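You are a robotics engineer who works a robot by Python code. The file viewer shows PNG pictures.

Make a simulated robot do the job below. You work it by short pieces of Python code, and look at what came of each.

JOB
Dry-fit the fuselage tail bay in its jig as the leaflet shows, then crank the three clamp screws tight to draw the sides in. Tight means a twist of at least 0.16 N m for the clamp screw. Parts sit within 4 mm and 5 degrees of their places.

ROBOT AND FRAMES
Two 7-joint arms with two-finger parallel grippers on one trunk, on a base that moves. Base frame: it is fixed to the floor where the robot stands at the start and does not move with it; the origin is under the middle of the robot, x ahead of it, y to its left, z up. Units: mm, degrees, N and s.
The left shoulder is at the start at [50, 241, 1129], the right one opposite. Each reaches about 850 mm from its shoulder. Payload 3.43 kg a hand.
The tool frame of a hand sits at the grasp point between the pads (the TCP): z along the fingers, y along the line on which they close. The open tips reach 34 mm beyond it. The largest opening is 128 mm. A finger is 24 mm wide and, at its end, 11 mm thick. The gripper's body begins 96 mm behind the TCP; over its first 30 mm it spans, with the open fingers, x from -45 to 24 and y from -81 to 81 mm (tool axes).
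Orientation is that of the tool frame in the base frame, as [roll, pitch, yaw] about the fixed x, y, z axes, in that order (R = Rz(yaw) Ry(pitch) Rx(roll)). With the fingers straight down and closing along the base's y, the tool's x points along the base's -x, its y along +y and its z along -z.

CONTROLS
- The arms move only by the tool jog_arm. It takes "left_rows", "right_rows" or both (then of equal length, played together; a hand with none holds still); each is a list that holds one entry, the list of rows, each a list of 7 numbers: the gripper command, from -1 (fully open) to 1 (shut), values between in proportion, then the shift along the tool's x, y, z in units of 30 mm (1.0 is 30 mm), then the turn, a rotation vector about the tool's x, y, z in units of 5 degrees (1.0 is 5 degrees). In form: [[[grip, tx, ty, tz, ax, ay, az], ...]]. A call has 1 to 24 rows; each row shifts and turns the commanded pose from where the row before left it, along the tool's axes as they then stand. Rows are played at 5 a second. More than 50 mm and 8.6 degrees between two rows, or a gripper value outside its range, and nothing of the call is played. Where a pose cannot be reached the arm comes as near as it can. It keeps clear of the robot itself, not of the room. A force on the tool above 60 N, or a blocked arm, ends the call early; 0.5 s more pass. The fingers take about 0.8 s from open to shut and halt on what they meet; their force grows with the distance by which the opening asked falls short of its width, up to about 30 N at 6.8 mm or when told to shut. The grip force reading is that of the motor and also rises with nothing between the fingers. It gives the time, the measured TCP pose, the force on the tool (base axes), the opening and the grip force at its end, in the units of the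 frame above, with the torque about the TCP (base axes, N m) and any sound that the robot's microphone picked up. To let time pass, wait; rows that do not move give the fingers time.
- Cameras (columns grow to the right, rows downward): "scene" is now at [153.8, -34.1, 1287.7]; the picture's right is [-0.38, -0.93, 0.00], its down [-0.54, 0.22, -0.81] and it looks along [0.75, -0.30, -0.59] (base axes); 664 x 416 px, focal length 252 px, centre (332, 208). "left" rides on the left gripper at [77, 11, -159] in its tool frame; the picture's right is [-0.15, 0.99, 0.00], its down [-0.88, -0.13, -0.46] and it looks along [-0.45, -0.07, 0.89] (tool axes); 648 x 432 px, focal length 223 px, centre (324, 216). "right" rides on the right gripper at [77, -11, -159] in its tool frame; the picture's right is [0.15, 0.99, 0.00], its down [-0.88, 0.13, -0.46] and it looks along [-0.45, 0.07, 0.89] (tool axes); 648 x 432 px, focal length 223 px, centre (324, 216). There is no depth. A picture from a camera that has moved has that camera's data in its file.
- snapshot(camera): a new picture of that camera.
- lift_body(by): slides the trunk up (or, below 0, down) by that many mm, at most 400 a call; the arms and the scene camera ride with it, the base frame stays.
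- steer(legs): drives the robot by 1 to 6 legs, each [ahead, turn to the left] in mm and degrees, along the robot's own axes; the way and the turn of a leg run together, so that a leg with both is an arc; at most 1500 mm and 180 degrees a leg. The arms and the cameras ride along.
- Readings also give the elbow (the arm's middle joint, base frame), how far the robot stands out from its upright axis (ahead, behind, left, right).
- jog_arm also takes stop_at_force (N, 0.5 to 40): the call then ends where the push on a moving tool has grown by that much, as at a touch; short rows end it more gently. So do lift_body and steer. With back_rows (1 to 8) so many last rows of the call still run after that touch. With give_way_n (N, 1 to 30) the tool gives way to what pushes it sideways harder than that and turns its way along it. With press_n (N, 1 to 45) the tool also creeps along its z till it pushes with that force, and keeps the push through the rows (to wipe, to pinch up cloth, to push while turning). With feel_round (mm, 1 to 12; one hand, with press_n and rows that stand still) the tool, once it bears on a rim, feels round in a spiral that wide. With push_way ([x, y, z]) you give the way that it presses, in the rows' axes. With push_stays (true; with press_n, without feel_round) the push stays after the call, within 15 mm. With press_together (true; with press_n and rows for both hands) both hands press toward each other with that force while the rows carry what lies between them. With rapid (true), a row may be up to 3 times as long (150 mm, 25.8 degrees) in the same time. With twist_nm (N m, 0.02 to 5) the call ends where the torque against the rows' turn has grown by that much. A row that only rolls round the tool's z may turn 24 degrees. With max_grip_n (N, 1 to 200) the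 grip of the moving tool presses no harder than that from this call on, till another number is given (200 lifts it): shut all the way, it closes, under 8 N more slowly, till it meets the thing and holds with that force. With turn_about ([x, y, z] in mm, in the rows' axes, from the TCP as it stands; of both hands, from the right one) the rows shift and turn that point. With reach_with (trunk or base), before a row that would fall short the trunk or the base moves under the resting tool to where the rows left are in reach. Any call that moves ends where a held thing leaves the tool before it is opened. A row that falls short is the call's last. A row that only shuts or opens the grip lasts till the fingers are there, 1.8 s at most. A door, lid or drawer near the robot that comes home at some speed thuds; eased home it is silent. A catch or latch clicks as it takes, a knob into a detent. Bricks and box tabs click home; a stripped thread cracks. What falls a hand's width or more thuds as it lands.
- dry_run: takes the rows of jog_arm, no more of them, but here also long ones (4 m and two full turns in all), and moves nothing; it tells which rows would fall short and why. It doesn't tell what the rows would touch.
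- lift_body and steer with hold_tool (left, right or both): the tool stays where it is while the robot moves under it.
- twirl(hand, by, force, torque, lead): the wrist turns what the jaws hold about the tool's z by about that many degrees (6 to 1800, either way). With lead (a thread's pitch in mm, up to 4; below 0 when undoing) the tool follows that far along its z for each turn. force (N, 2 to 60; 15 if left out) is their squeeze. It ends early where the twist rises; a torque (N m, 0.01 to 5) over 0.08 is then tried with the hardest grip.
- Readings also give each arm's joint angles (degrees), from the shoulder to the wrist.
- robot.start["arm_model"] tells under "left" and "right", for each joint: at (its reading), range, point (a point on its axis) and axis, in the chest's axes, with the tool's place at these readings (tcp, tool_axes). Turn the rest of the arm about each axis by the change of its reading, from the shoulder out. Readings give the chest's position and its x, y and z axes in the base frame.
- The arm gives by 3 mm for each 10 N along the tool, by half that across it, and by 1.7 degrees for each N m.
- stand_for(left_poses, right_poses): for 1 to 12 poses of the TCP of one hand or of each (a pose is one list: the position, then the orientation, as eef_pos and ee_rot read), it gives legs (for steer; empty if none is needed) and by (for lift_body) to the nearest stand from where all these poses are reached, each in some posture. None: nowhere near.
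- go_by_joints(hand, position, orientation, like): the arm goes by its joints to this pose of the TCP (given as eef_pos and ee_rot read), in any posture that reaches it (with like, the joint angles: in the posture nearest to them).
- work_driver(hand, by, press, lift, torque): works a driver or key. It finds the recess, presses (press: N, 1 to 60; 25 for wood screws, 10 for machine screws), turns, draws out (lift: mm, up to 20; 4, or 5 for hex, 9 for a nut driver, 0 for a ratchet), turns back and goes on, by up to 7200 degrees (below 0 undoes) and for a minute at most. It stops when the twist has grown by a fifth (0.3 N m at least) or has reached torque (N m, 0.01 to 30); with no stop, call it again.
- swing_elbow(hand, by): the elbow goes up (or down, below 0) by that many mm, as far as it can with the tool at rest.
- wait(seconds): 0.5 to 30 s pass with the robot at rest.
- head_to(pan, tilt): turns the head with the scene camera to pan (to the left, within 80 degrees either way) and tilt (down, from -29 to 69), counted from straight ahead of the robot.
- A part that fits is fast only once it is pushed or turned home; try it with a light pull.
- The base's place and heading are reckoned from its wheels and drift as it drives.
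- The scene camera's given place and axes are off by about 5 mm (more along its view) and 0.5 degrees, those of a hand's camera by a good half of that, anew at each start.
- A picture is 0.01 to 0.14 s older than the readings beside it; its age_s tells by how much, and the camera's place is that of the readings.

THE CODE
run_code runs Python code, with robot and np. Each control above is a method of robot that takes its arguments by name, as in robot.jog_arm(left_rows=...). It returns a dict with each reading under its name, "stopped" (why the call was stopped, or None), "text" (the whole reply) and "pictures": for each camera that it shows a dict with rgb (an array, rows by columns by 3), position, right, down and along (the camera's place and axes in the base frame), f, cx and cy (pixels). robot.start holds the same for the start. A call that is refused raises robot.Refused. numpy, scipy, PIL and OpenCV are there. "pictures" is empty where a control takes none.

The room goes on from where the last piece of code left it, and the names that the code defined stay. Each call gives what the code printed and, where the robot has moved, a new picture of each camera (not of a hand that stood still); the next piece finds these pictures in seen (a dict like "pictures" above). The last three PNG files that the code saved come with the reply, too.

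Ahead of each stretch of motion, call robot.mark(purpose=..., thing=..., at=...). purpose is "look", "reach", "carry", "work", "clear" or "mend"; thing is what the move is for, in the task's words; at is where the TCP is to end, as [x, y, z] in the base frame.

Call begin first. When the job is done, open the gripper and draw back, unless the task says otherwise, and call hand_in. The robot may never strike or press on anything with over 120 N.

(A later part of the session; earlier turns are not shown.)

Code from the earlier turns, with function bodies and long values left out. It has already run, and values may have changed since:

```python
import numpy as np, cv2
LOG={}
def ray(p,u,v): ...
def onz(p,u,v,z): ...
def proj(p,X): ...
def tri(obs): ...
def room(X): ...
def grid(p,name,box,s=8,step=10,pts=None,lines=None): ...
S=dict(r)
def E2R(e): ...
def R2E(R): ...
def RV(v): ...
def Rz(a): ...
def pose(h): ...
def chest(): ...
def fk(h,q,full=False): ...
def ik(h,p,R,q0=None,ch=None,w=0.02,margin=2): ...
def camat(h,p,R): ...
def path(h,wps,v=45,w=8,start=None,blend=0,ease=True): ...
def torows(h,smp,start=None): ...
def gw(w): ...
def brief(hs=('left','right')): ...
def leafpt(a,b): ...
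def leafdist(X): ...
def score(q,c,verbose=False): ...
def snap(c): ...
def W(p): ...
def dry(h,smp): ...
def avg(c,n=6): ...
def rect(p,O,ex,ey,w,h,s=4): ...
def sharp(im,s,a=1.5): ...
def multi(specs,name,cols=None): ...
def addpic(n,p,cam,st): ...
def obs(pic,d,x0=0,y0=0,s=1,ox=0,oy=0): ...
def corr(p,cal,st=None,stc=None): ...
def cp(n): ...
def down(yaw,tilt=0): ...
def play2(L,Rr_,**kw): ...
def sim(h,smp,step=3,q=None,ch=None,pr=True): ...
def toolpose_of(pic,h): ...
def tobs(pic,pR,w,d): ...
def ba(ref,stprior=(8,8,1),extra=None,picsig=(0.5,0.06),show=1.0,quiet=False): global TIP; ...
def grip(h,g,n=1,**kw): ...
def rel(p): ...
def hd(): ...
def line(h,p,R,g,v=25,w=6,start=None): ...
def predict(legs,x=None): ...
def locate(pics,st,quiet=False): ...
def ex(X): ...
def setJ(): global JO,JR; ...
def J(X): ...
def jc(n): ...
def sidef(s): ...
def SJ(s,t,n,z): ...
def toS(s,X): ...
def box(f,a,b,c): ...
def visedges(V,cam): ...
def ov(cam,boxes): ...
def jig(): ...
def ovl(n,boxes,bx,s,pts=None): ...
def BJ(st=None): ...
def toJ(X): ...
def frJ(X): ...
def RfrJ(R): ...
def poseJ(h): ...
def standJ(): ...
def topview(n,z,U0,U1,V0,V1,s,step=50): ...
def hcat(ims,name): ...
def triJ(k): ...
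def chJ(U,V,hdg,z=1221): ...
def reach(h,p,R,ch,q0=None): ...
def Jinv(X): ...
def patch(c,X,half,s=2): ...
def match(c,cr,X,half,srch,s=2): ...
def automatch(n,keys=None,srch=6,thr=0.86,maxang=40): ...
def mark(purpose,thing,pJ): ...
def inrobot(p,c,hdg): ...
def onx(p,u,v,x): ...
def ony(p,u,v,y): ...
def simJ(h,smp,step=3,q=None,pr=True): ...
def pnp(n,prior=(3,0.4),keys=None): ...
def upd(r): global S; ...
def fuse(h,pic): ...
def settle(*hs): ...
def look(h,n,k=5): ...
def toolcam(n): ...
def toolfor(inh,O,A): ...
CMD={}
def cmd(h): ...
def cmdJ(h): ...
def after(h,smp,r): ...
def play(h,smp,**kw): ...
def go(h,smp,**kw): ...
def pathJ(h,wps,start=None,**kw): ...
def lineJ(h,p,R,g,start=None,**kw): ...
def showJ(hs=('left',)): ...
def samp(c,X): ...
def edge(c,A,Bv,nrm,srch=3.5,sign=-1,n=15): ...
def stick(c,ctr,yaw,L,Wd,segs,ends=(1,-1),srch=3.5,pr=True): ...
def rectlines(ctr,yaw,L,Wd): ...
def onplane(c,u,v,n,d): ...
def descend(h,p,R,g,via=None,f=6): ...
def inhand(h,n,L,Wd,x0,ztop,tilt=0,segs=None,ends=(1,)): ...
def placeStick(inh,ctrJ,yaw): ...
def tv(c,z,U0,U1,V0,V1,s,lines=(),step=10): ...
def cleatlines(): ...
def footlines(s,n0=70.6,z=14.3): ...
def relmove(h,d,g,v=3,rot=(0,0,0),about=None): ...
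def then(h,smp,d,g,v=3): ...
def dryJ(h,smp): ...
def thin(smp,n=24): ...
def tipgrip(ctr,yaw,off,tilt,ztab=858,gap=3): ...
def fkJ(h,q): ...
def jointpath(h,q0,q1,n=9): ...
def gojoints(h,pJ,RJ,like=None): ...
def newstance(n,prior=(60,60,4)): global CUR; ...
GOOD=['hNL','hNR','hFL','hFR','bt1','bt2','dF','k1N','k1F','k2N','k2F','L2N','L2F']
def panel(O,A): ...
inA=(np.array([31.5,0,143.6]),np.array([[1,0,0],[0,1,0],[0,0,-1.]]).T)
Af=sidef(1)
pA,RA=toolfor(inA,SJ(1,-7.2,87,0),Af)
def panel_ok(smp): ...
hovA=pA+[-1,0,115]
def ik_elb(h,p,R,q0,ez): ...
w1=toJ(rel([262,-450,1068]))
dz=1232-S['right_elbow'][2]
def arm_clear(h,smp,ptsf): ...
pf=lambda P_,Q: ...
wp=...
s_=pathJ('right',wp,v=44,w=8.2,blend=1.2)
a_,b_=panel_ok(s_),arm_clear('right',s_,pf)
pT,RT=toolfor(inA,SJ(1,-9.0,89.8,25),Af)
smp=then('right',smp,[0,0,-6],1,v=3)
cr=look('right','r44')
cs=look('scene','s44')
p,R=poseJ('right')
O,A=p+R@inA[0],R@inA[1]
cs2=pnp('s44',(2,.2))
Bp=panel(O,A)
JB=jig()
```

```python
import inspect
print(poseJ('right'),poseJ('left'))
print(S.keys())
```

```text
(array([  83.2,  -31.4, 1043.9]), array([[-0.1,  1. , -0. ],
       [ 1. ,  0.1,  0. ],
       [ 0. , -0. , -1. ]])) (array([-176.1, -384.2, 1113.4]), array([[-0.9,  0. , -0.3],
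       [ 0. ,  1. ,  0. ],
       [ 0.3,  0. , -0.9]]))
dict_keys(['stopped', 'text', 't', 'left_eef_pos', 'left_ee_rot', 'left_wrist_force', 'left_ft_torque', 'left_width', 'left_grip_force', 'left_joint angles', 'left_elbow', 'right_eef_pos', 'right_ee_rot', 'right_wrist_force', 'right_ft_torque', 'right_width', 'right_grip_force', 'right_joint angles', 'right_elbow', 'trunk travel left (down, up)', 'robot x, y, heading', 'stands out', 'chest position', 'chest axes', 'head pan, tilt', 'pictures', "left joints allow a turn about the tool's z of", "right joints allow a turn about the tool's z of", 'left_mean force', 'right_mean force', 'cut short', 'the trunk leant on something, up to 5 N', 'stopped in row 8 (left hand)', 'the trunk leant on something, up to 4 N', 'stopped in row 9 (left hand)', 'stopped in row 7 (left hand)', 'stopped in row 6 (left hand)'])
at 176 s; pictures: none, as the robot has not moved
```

```python
import linecache
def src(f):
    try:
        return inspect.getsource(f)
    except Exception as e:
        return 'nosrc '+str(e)
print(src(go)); 
import dis
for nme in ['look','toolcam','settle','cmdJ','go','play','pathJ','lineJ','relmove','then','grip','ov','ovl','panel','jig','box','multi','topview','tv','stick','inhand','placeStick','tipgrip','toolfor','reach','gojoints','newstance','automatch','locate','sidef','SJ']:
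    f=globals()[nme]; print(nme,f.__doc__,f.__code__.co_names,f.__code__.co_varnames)
print(inA, Af)
```

```text
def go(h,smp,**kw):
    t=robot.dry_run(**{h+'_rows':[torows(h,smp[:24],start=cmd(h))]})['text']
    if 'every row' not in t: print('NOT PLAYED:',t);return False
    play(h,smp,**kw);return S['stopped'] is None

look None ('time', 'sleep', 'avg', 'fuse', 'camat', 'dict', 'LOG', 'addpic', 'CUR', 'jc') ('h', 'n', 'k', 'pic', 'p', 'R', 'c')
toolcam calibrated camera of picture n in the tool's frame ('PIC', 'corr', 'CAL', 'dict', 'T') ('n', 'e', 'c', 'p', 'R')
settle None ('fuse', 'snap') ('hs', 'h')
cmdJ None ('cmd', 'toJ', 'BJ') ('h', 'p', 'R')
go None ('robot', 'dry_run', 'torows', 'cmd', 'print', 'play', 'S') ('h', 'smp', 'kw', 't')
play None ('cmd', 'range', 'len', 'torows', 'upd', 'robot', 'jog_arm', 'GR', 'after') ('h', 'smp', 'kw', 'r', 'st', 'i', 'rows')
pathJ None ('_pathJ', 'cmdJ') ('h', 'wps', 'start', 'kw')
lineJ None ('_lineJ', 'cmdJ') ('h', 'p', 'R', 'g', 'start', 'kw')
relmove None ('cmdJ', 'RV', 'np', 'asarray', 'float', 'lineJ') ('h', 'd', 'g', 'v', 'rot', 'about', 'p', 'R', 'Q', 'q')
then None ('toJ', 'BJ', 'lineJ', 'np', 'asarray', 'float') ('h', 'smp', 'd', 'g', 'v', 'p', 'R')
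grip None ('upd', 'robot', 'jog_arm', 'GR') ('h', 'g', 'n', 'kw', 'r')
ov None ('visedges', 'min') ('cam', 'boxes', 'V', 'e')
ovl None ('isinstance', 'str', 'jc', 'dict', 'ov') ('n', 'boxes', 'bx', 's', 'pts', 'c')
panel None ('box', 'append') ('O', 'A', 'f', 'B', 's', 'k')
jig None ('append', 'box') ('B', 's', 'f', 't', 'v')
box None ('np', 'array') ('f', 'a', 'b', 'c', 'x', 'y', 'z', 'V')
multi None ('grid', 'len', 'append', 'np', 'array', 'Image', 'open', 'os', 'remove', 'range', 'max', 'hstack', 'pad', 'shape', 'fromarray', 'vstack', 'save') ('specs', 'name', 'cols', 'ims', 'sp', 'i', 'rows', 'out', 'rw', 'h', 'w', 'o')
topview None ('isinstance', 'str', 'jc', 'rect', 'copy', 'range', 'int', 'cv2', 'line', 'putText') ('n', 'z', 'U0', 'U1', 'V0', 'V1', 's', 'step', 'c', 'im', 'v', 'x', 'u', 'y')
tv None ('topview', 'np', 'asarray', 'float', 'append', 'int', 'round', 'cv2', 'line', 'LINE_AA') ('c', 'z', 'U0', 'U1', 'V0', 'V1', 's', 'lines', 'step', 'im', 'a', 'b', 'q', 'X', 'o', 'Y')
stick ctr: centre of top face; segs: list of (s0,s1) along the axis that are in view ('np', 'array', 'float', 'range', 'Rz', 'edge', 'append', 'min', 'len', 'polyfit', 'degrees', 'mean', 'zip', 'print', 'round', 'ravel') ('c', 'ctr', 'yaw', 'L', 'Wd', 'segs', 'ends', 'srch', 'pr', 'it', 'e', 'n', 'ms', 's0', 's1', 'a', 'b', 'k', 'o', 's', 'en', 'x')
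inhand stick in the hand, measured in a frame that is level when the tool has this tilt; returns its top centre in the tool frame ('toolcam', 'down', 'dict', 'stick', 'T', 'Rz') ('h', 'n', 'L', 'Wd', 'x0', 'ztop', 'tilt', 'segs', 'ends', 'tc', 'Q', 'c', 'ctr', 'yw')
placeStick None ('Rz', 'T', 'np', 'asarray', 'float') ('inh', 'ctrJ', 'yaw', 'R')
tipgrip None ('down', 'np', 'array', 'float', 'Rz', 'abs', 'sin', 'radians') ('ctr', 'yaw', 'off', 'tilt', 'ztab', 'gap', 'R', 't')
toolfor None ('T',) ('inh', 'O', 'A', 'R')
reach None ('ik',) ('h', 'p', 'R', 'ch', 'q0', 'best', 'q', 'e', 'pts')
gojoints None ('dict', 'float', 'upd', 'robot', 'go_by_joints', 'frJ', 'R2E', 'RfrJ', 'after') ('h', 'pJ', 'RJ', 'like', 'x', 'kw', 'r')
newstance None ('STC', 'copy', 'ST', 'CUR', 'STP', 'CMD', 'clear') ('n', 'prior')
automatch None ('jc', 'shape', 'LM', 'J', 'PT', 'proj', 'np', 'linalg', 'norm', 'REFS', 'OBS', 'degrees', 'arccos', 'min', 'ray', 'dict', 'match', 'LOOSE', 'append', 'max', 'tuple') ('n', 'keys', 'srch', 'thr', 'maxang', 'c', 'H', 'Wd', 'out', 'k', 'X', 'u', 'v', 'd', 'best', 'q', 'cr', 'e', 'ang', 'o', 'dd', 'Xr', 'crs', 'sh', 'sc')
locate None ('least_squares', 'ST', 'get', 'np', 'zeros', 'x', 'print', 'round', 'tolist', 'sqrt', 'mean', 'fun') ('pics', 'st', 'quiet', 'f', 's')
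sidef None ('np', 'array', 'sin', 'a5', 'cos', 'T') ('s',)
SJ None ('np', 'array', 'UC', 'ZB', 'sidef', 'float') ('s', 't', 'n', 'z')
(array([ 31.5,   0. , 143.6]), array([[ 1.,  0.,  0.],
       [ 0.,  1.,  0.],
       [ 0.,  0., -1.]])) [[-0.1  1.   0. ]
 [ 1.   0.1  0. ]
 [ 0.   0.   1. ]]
at 176 s; pictures: none, as the robot has not moved
```

```python
p,R=cmdJ('right')
tgt=p+Af[:,1]*1.0+np.array([0,0,-27])
mark('carry','front side',tgt)
smp=relmove('right',Af[:,1]*1.0+np.array([0,0,-4]),1,v=4)
smp=then('right',smp,[0,0,-23],1,v=3)
go('right',smp,stop_at_force=6);showJ(('right',))
c=look('right','r45');cs=look('scene','s45')
p,R=poseJ('right');O=p+R@inA[0];A_=R@inA[1];print(toS(1,O))
multi([ovl('r45',panel(O,A_)+jig(),(0,0,648,432),2)],'a.png')
multi([ovl('s45',panel(O,A_)+jig(),(180,100,560,330),4)],'b.png')
```

```text
t 178.1 stopped: stopped in row 7 (right hand): the force on the tool changed
  right J [  85.   -33.4 1032.3] [-179.7   -0.9   95. ] F [ 0.3 -0.6 -2.2] T [-0.08, -0.04, 0.01] w 3.8 29.9 q [121, -13, -112, 85, -55, 68, 154] elb [ 205.  219. 1370.]
[-7.8 91.  13.3]
at 178 s; pictures: scene, right, a.png, b.png
```

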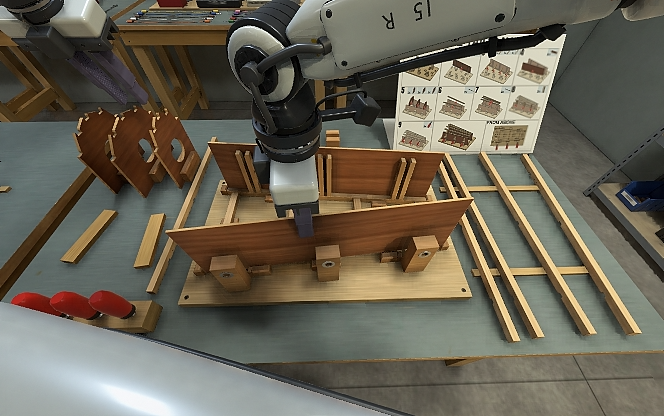

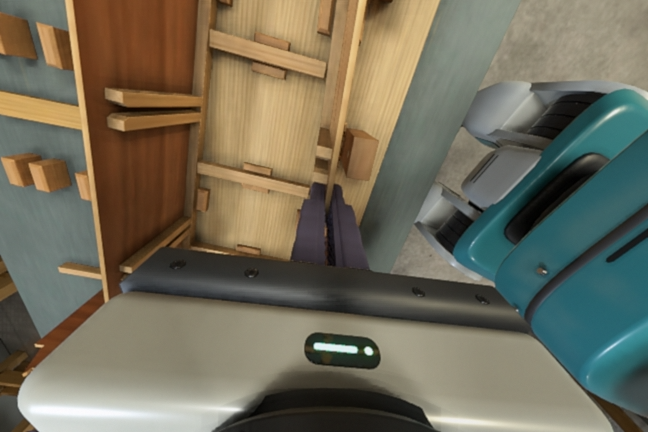

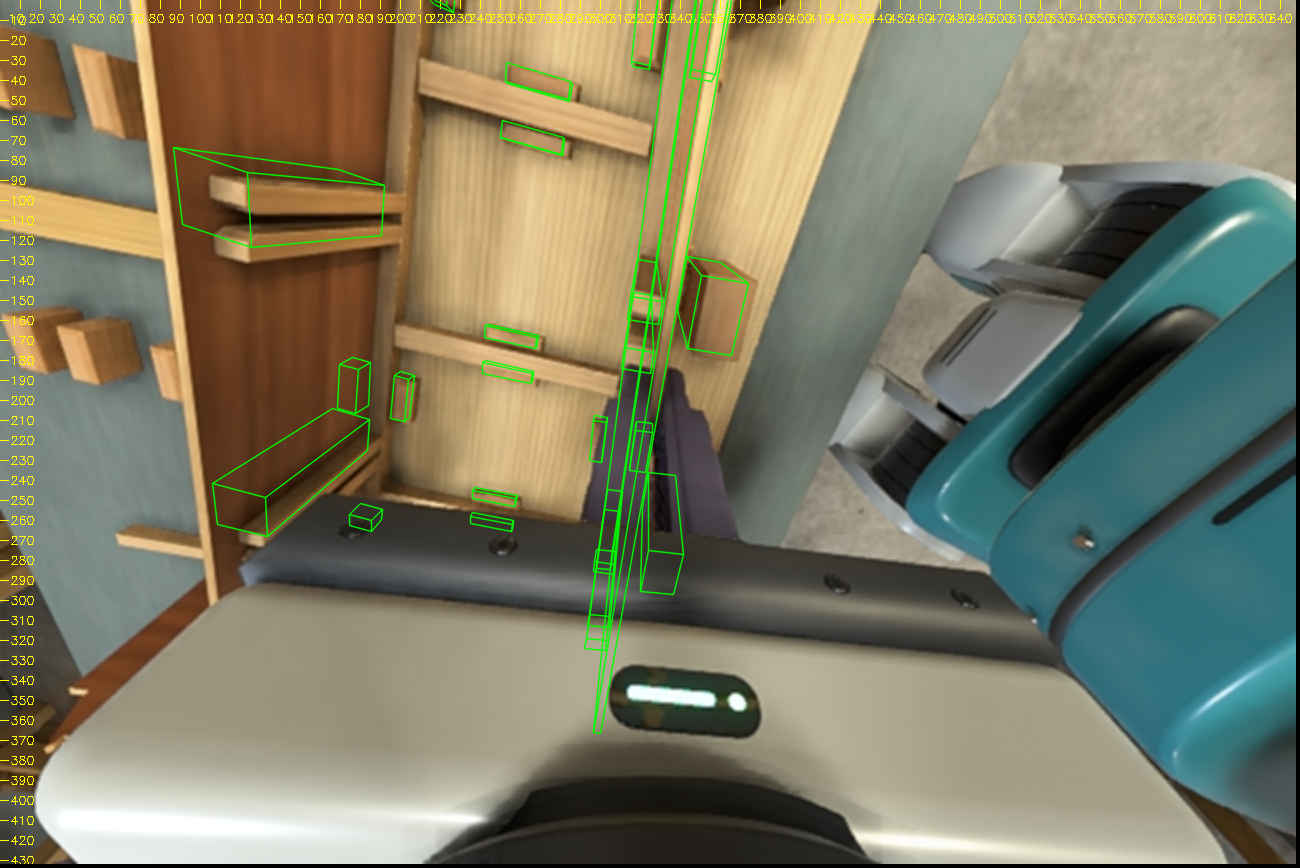

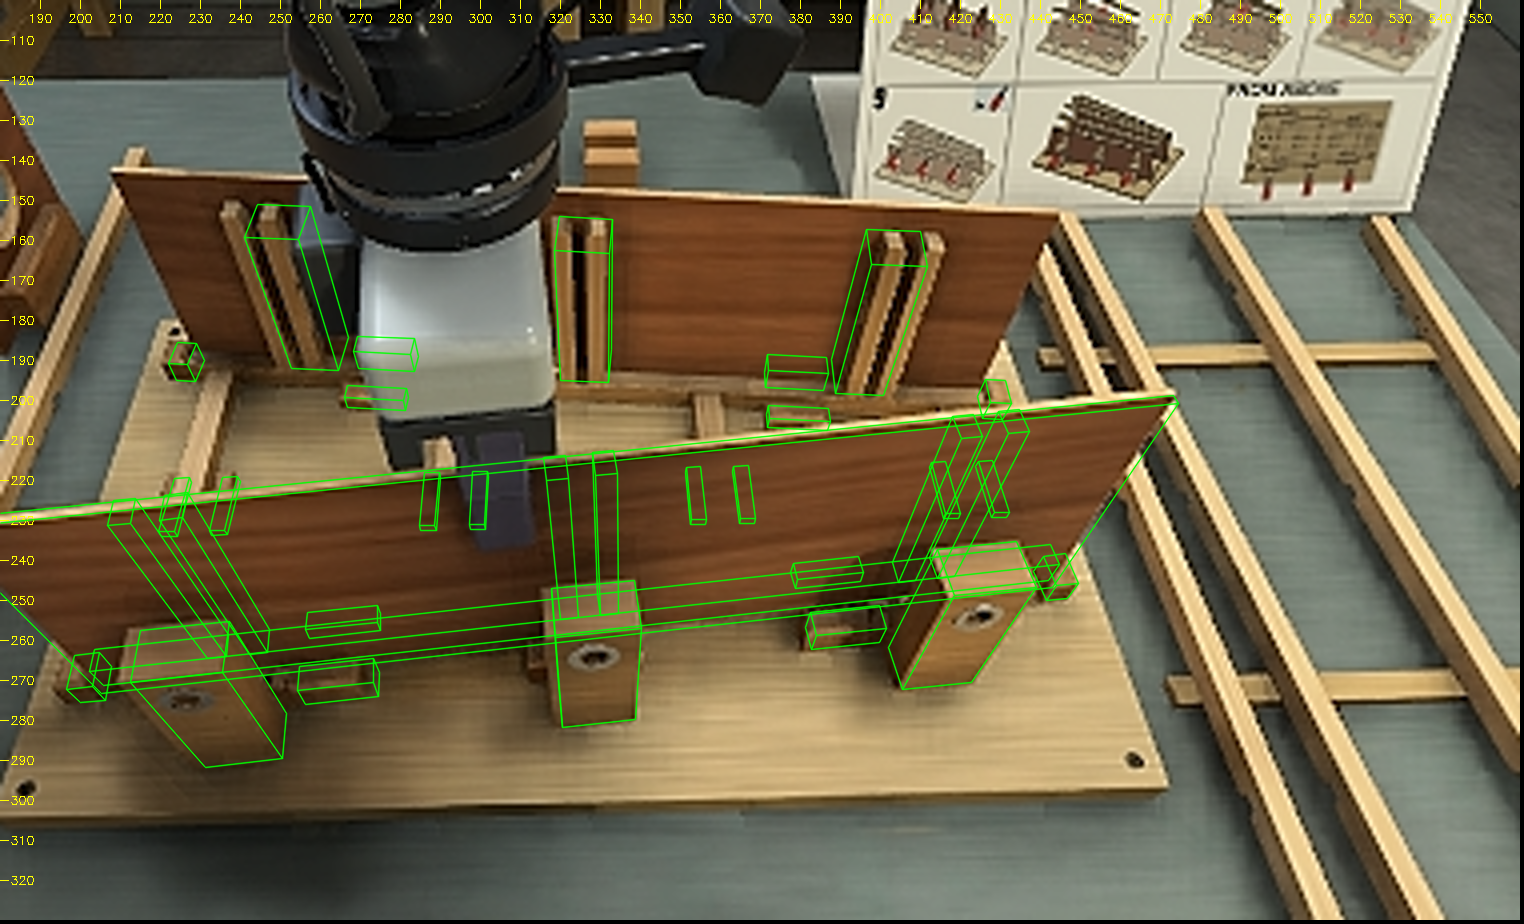

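```python
print(S['text'])
multi([(jc('r45'),(280,0,400,200),6)],'a.png')
multi([(jc('s45'),(180,235,350,300),10),(jc('s45'),(340,215,510,280),10)],'b.png',cols=1)
```

```text
t: 178.1
left_eef_pos: [636.8, -612.4, 1113.2]
left_ee_rot: [179.8, -20.0, 167.8]
left_wrist_force: [-0.1, 0.5, -0.9]
left_ft_torque: [0.01, -0.03, 0.01]
left_width: 29.9
left_grip_force: 0.1
left_joint angles: [117.8, 74.1, -104.8, 83.7, -92.0, 84.5, 24.3]
left_elbow: [965.2, -787.6, 1266.8]
right_eef_pos: [965.4, -323.6, 1031.8]
right_ee_rot: [-179.7, -0.9, 83.0]
right_wrist_force: [0.2, -0.7, -2.2]
right_ft_torque: [-0.09, -0.02, 0.01]
right_width: 3.8
right_grip_force: 29.9
right_joint angles: [120.9, -12.6, -112.2, 84.7, -55.1, 68.3, 153.5]
right_elbow: [1135.6, -101.4, 1369.6]
right joints allow a turn about the tool's z of: [20.0, -330.0]
trunk travel left (down, up): [-395.0, 6.0]
robot x, y, heading: [1340.2, -381.9, 152.6]
stands out: [548.0, 280.0, 590.0, 301.0]
chest position: [1337.8, -383.1, 1223.6]
chest axes: [[-0.8851, 0.4654, -0.0001], [-0.4654, -0.8851, -0.0002], [-0.0002, -0.0002, 1.0]]
head pan, tilt: [14.0, 51.9]
stopped in row 7 (right hand): the force on the tool changed by as much as was asked; the commanded pose now lies on the row's line, as far along as the tool got
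at 178 s; pictures: a.png, b.png
```

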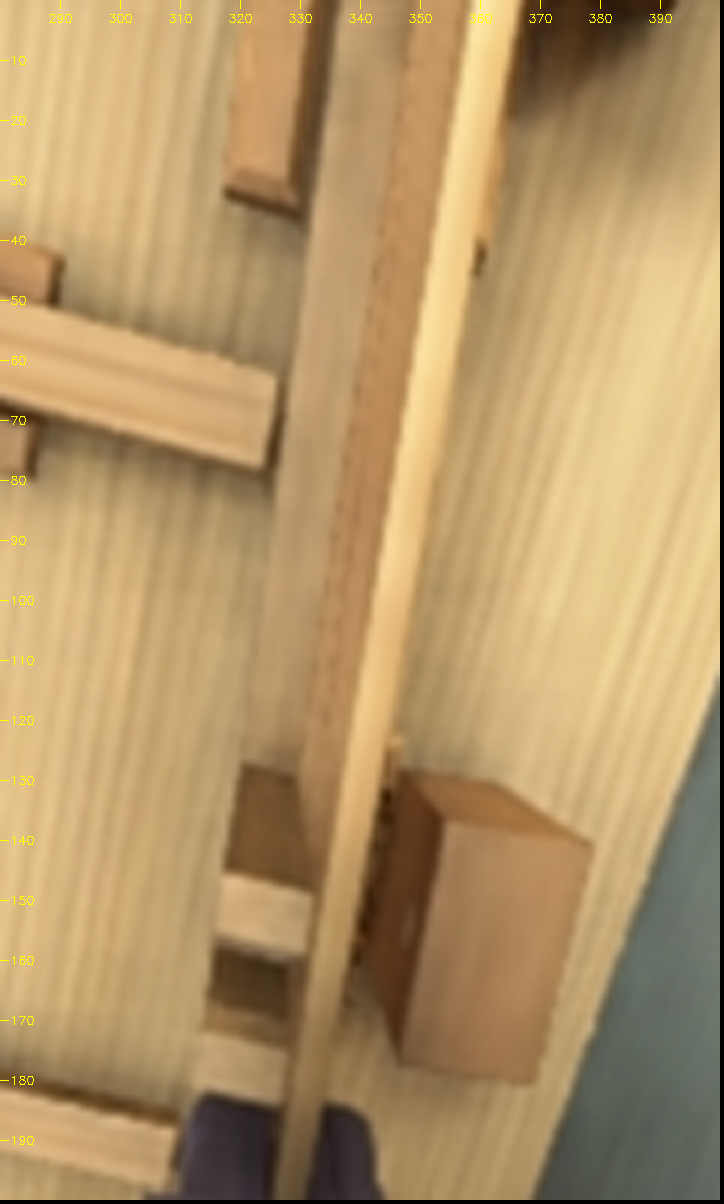

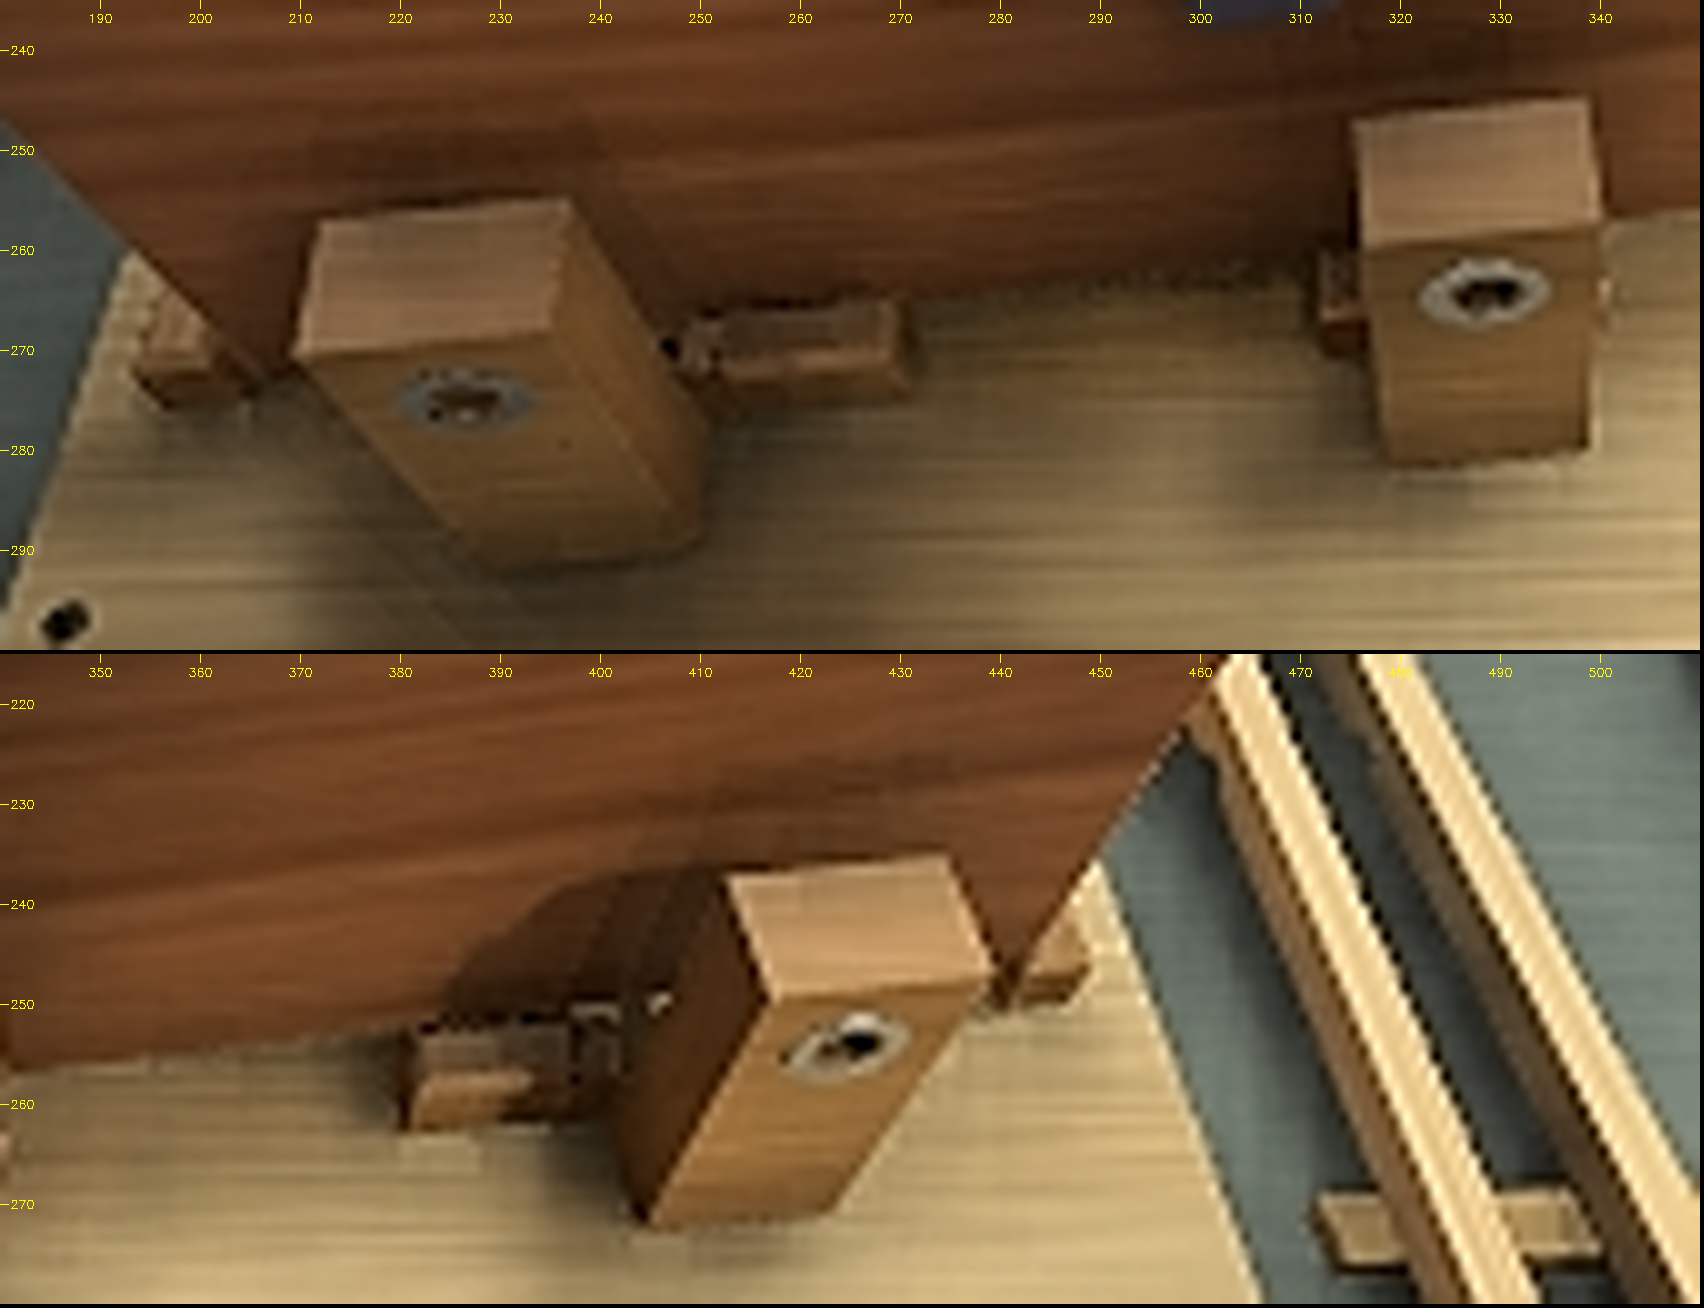

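```python
cl=look('left','l45')
for n in('r44','r45'):
    p_,R_=LOG[n]['tool'];p_=toJ(p_);R_=BJ()[0]@R_
    O=p_+R_@inA[0];A_=R_@inA[1]
    print(n,np.round(R2E(R_),2),[np.round(toS(1,O+A_@np.array([t,0,0])),1) for t in(-240,-133,122,240)])
multi([ovl('s45',panel(O,A_)+jig(),(425,215,470,260),20),(jc('s45'),(425,215,470,260),20),ovl('s45',panel(O,A_)+jig(),(180,240,225,285),20),(jc('s45'),(180,240,225,285),20)],'b.png',cols=2)
multi([ovl('l45',panel(O,A_)+jig(),(0,0,648,432),2)],'a.png')
```

```text
r44 [-180.    -0.2   95.1] [array([-247.3,   90.5,   23.5]), array([-140.3,   90.3,   24. ]), array([114.7,  89.9,  25. ]), array([232.7,  89.6,  25.4])]
r45 [-179.7   -0.9   95. ] [array([-247.8,   90.9,    9.5]), array([-140.8,   90.9,   11.2]), array([114.2,  91. ,  15.2]), array([232.2,  91.1,  17.1])]
at 178 s; pictures: b.png, a.png
```

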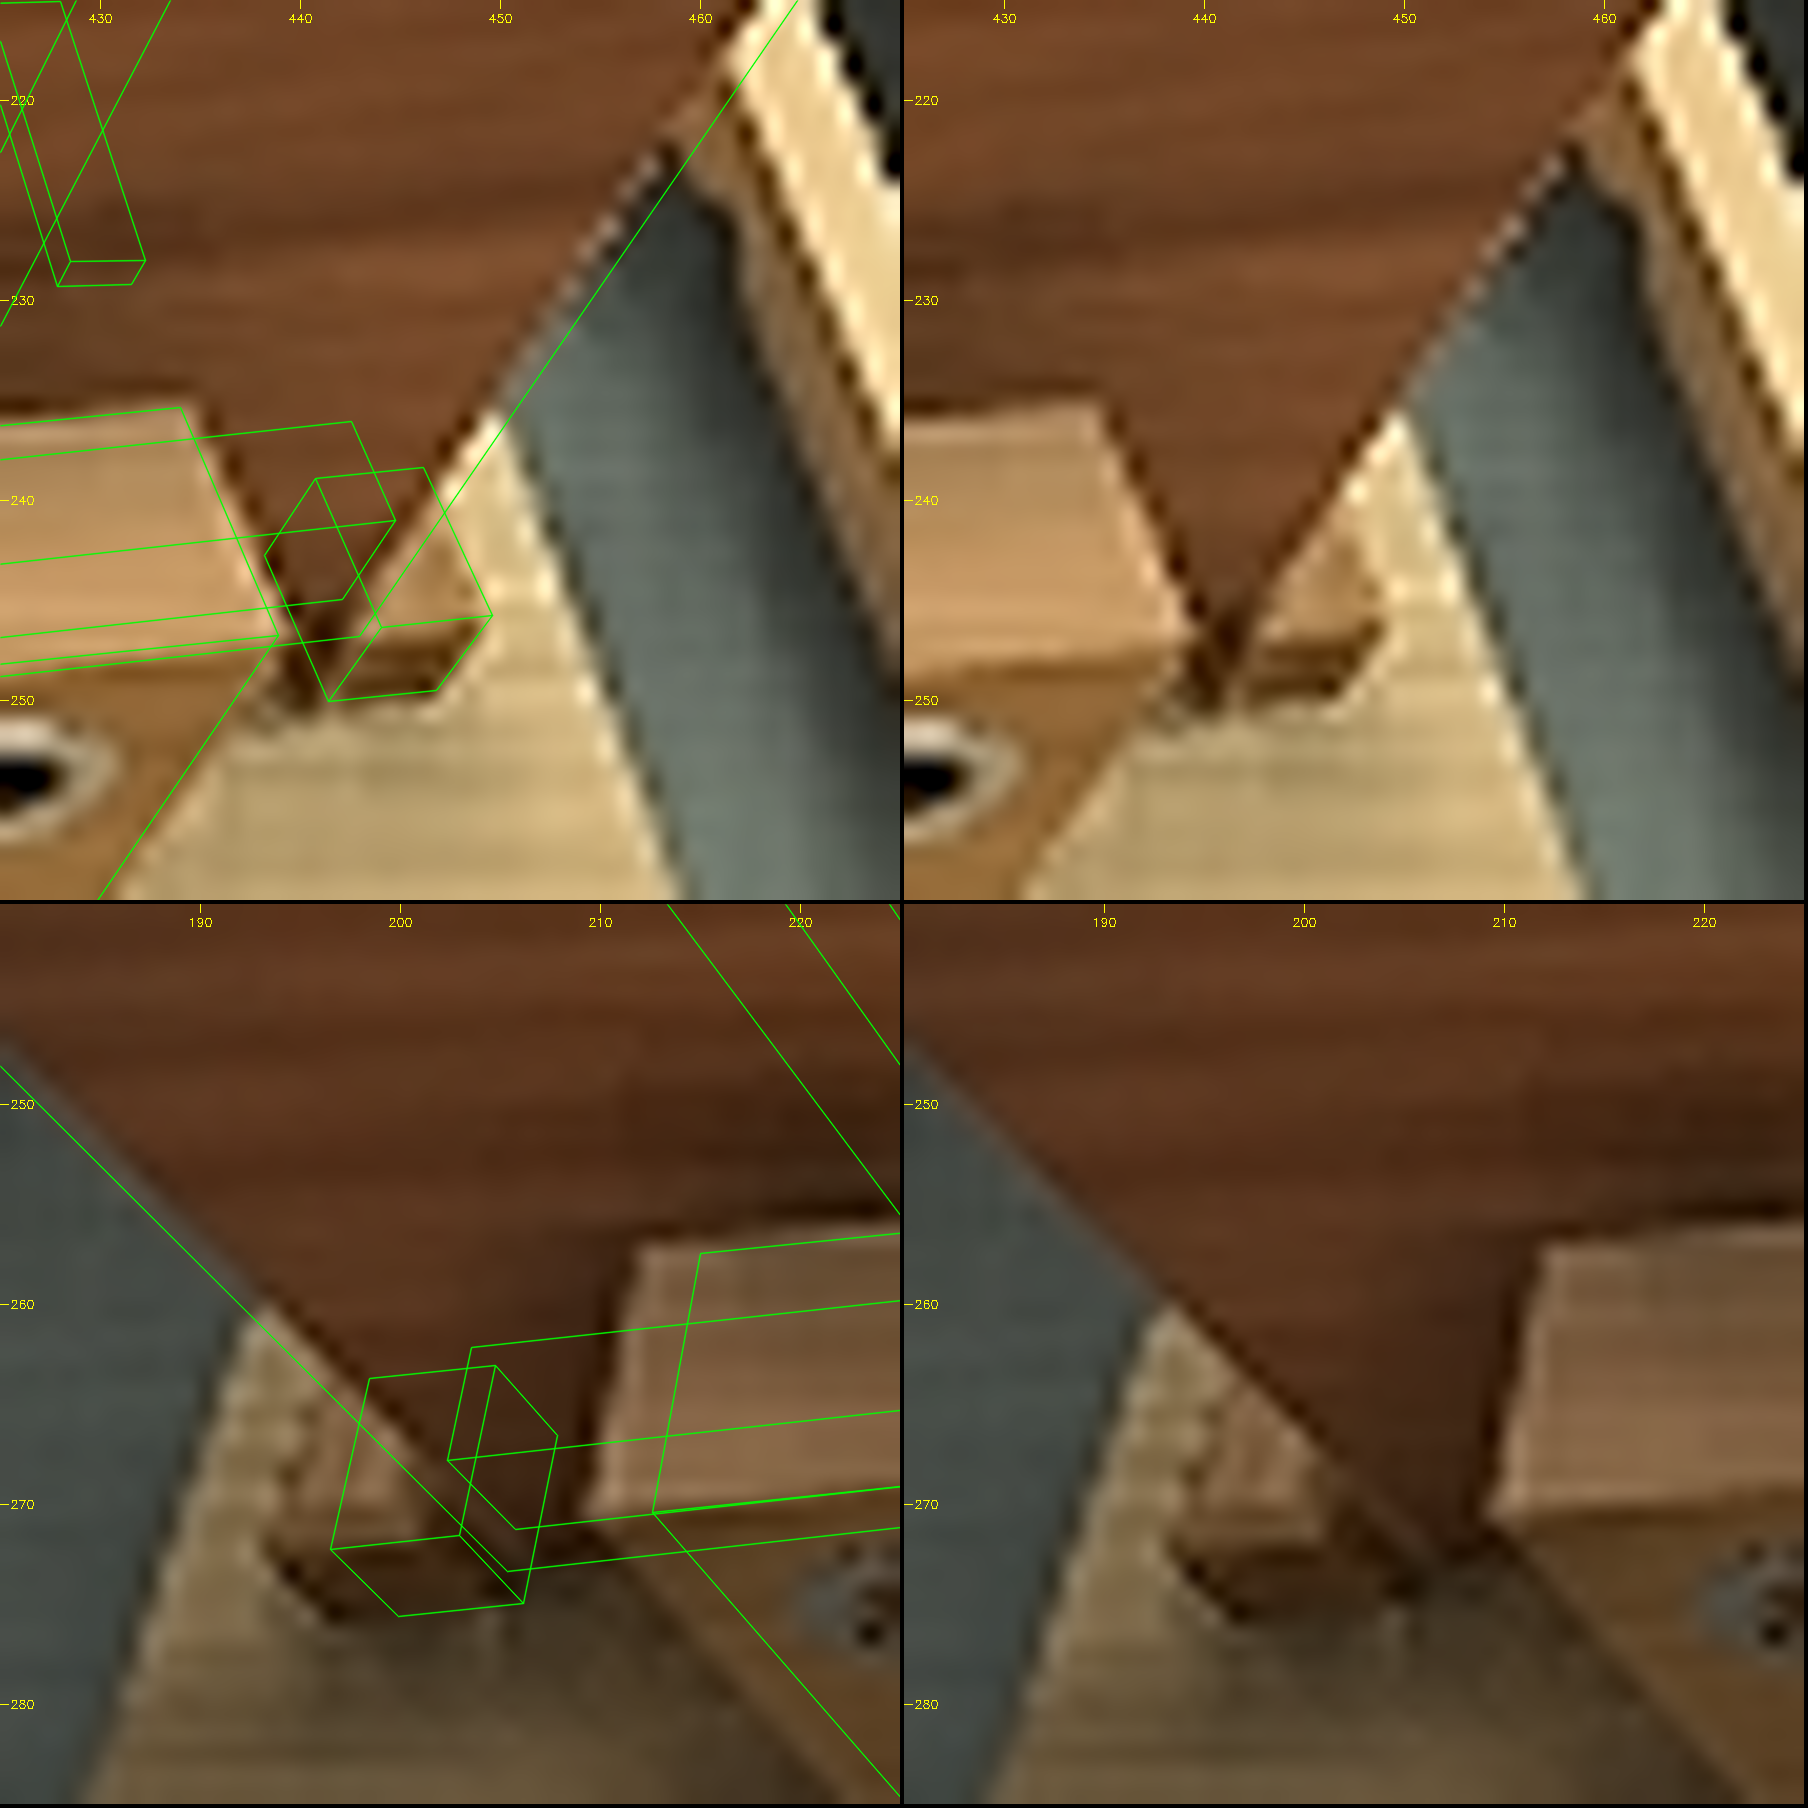

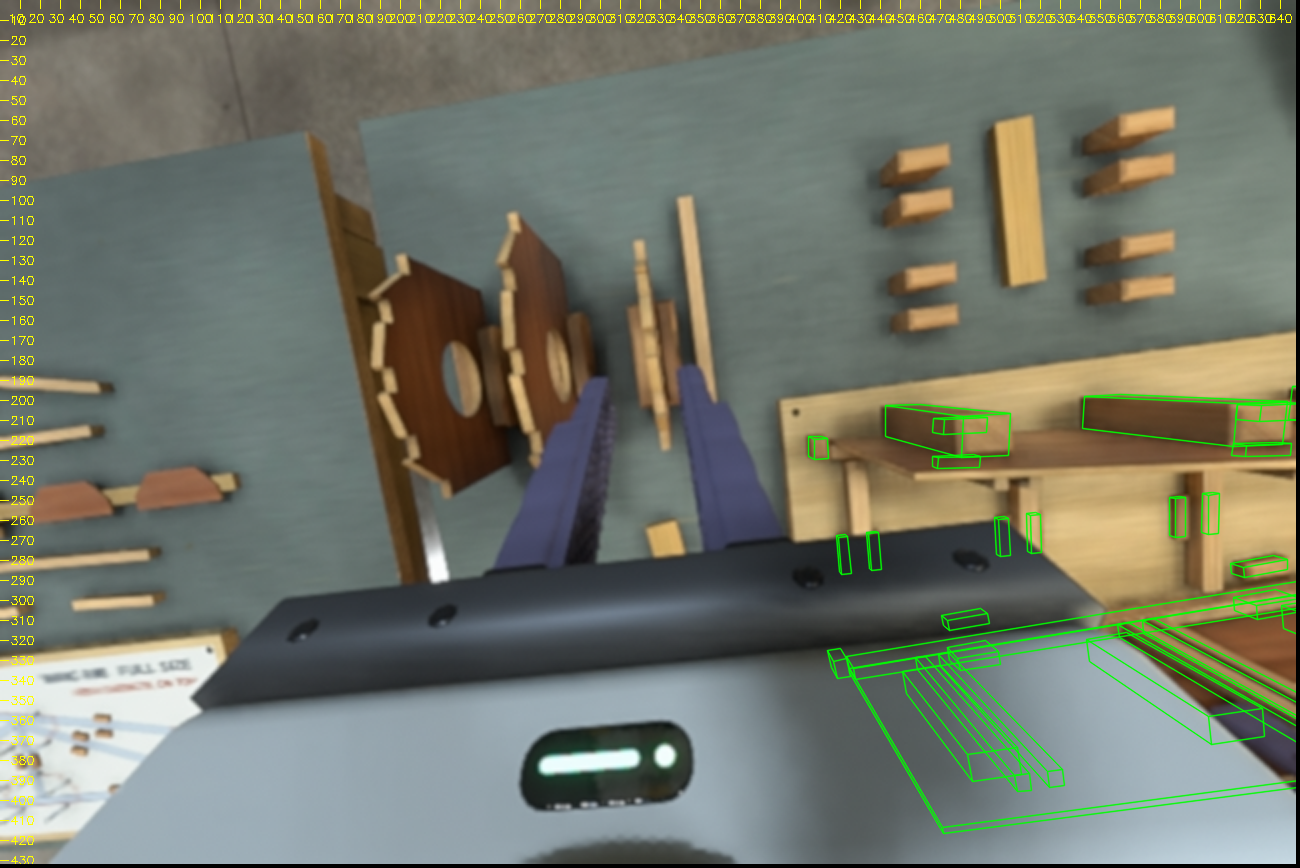

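```python
p,R=cmdJ('right')
# level: rotate about n so the small end drops
rot=Af[:,1]*(-0.6)
Q=RV(rot);print('small end dz',(Q@Af[:,0])[2]*240)
if (Q@Af[:,0])[2]>0: rot=-rot
O=p+R@inA[0]
smp=relmove('right',-Af[:,0]*2.2-Af[:,1]*0.4,1,v=3)
p1=toJ(smp[-1][0]);R1=BJ()[0]@smp[-1][1];Q=RV(rot);O1=p1+R1@inA[0]
p2=O1+Q@(p1-O1)+np.array([0,0,-3.5])
smp+=lineJ('right',p2,Q@R1,1,v=3,w=0.5,start=(p1,R1))
smp=then('right',smp,[0,0,-12.5],1,v=2.5)
go('right',smp,stop_at_force=6);showJ(('right',))
c=look('right','r46');cs=look('scene','s46')
p,R=poseJ('right');O=p+R@inA[0];A_=R@inA[1];print([np.round(toS(1,O+A_@np.array([t,0,0])),1) for t in(-240,-133,122,240)])
multi([(jc('r46'),(280,0,400,200),6)],'a.png')
multi([(jc('s46'),(180,235,350,300),10),(jc('s46'),(340,215,510,280),10)],'b.png',cols=1)
```

```text
small end dz -2.5132281878989904
t 180.3 stopped: stopped in row 8 (right hand): the force on the tool changed
  right J [  84.3  -33.7 1021. ] [179.8   0.5  94.8] F [-0.3  0.  -1.8] T [-0.17, 0.07, -0.03] w 3.8 29.9 q [119, -12, -113, 85, -56, 67, 153] elb [ 203.  224. 1361.]
[array([-251.7,   90.6,    3.4]), array([-144.7,   91.1,    2.4]), array([110.3,  92.1,  -0.1]), array([228.3,  92.6,  -1.2])]
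at 180 s; pictures: scene, right, a.png, b.png
```

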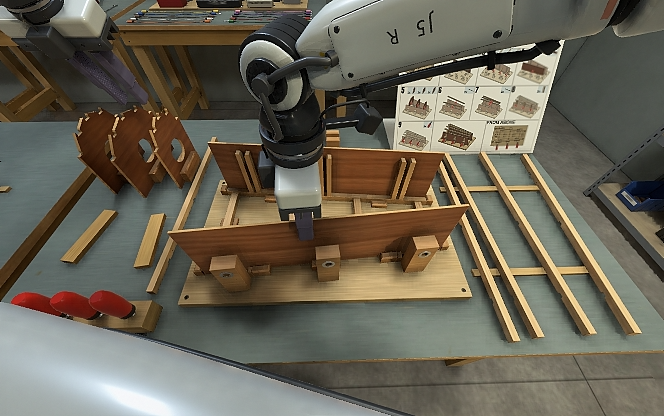

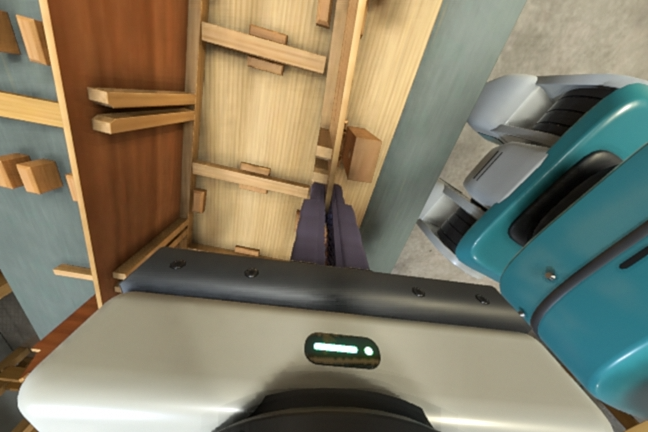

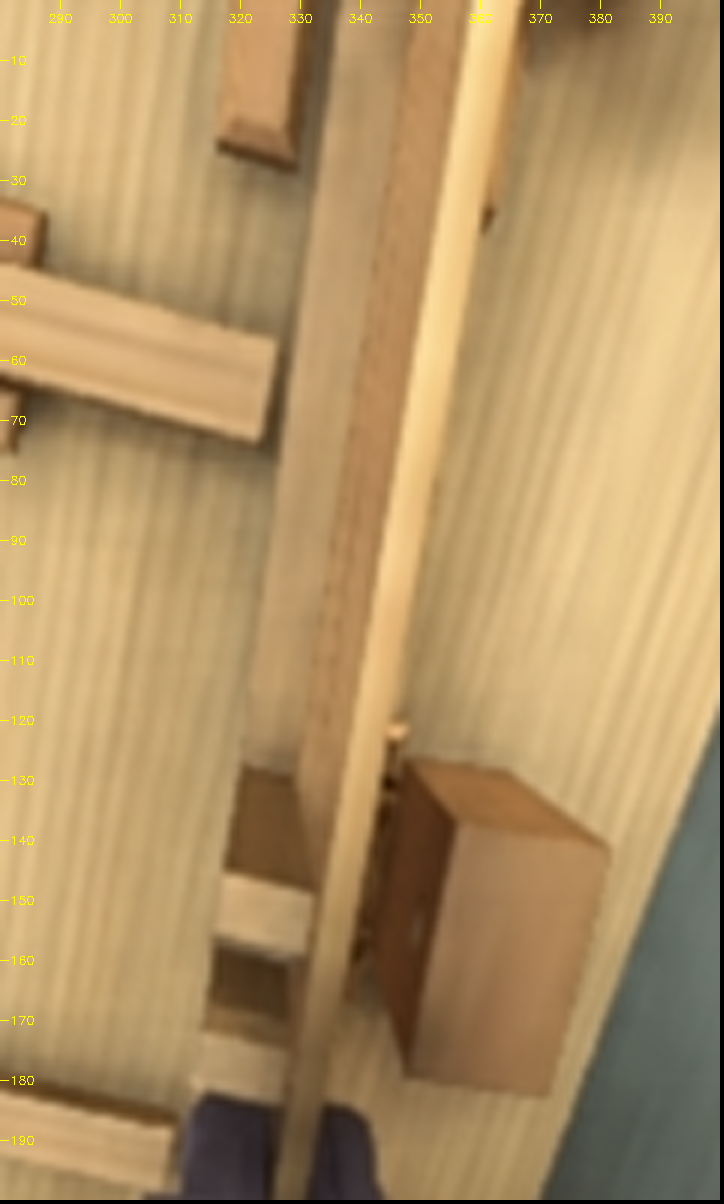

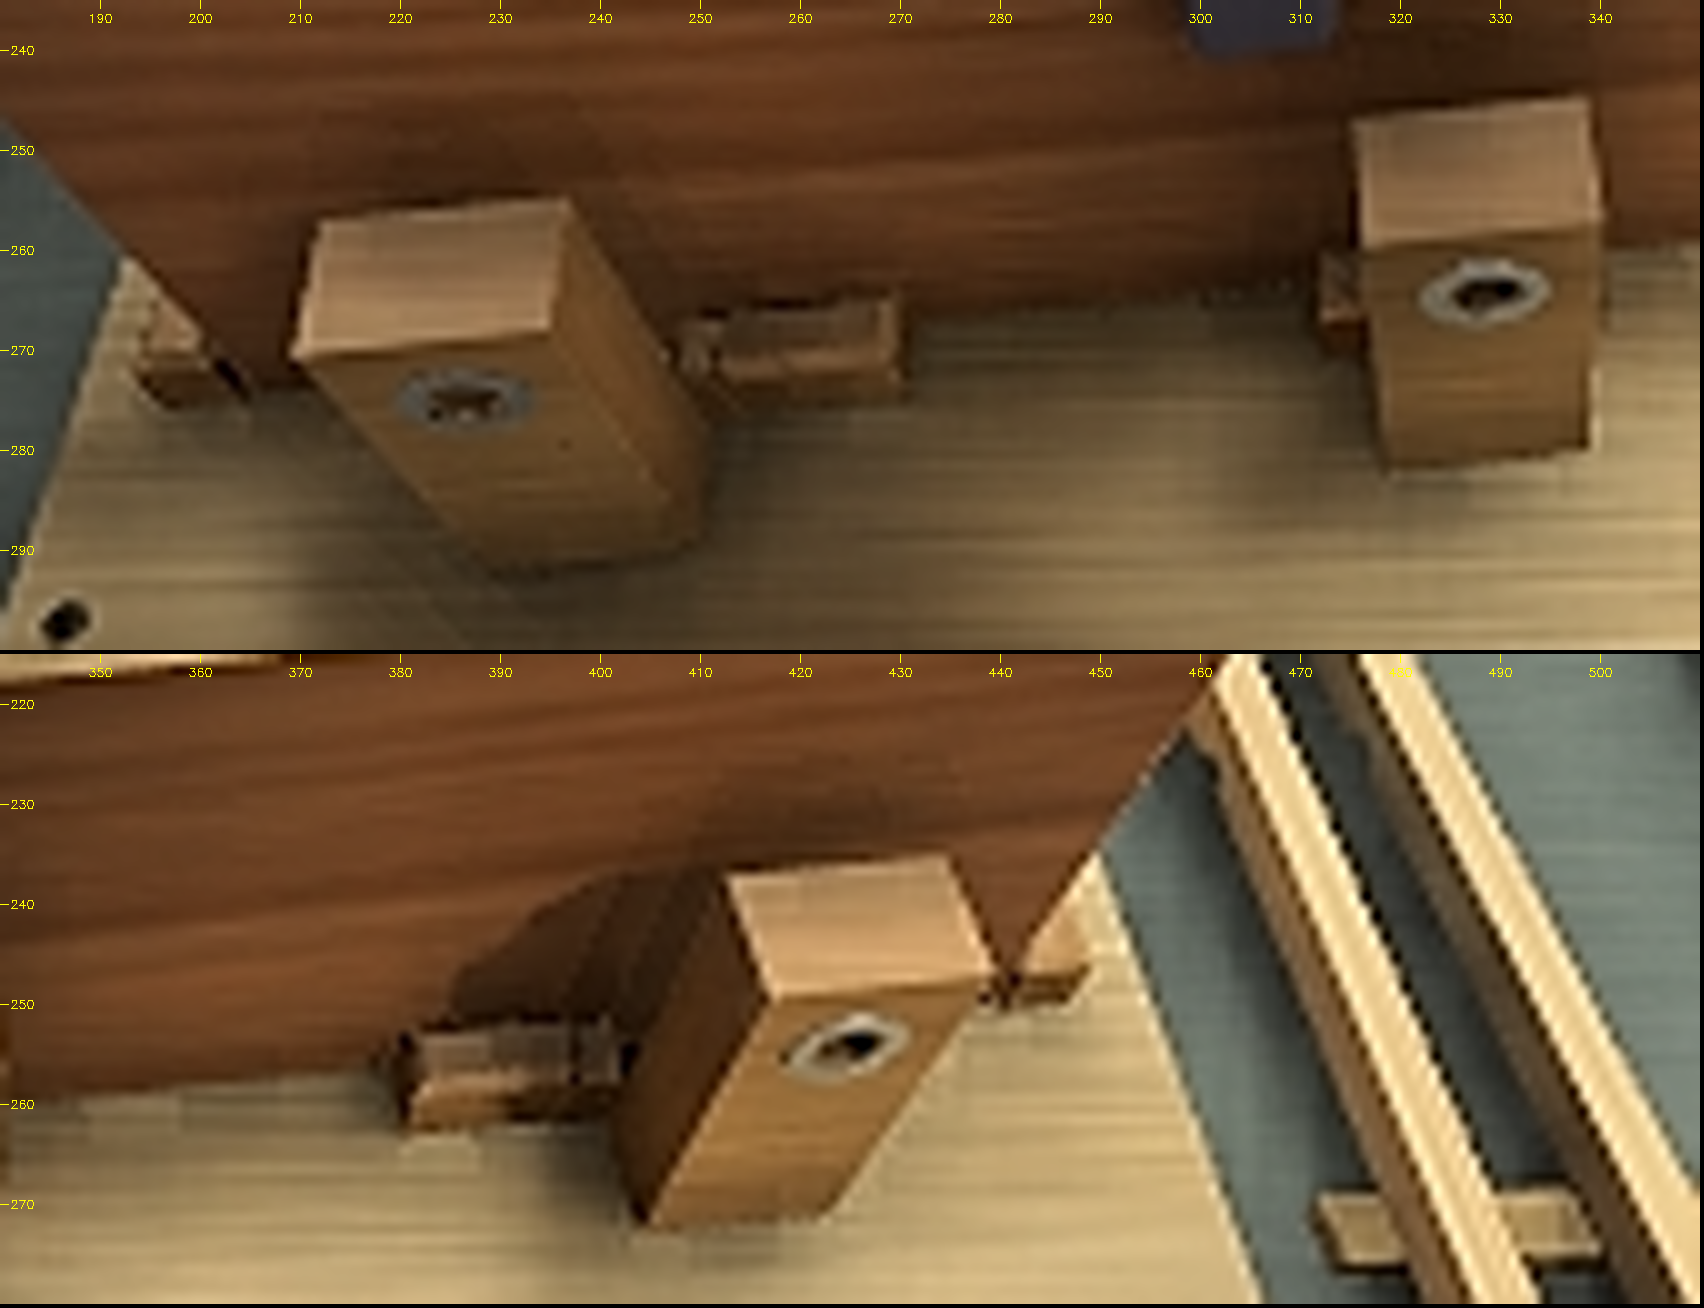

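```python
multi([(jc('s45'),(425,215,470,260),14),(jc('s46'),(425,215,470,260),14),(jc('s44'),(425,215,470,260),14),(jc('s45'),(180,240,225,285),14),(jc('s46'),(180,240,225,285),14),(jc('s44'),(180,240,225,285),14)],'b.png',cols=3)
for n in('s44','s45','s46'):
    c=jc(n);o=[]
    for t,sg in((232.8,1),(-247.2,-1)):
        for z0,z1 in((40,70),(90,130)):
            o.append(edge(c,SJ(1,t,91,z0),SJ(1,t,91,z1),Af[:,0]*sg,srch=6,sign=0))
    tp=[edge(c,SJ(1,t0,91,150),SJ(1,t0+40,91,150),[0,0,1],srch=30,sign=1)[0] for t0 in(-230,-150,60,180)]
    print(n,np.round(o,1).tolist(),np.round(tp,1))
multi([ovl('r46',panel(O,A_)+jig(),(150,0,420,270),4)],'a.png')
```

```text
s44 [[-2.6, 27.7], [-3.1, 17.4], [0.7, 20.4], [0.8, 3.2]] [22.9 23.6 25.7 26.5]
s45 [[-1.1, 24.0], [-2.9, 19.2], [1.2, 18.9], [2.5, 3.3]] [ 5.2  7.6 14.  17.3]
s46 [[-2.1, 28.9], [-2.7, 19.0], [3.0, 18.0], [2.9, 5.4]] [ 1.1  0.9  0.4 -0.2]
at 180 s; pictures: b.png, a.png
```

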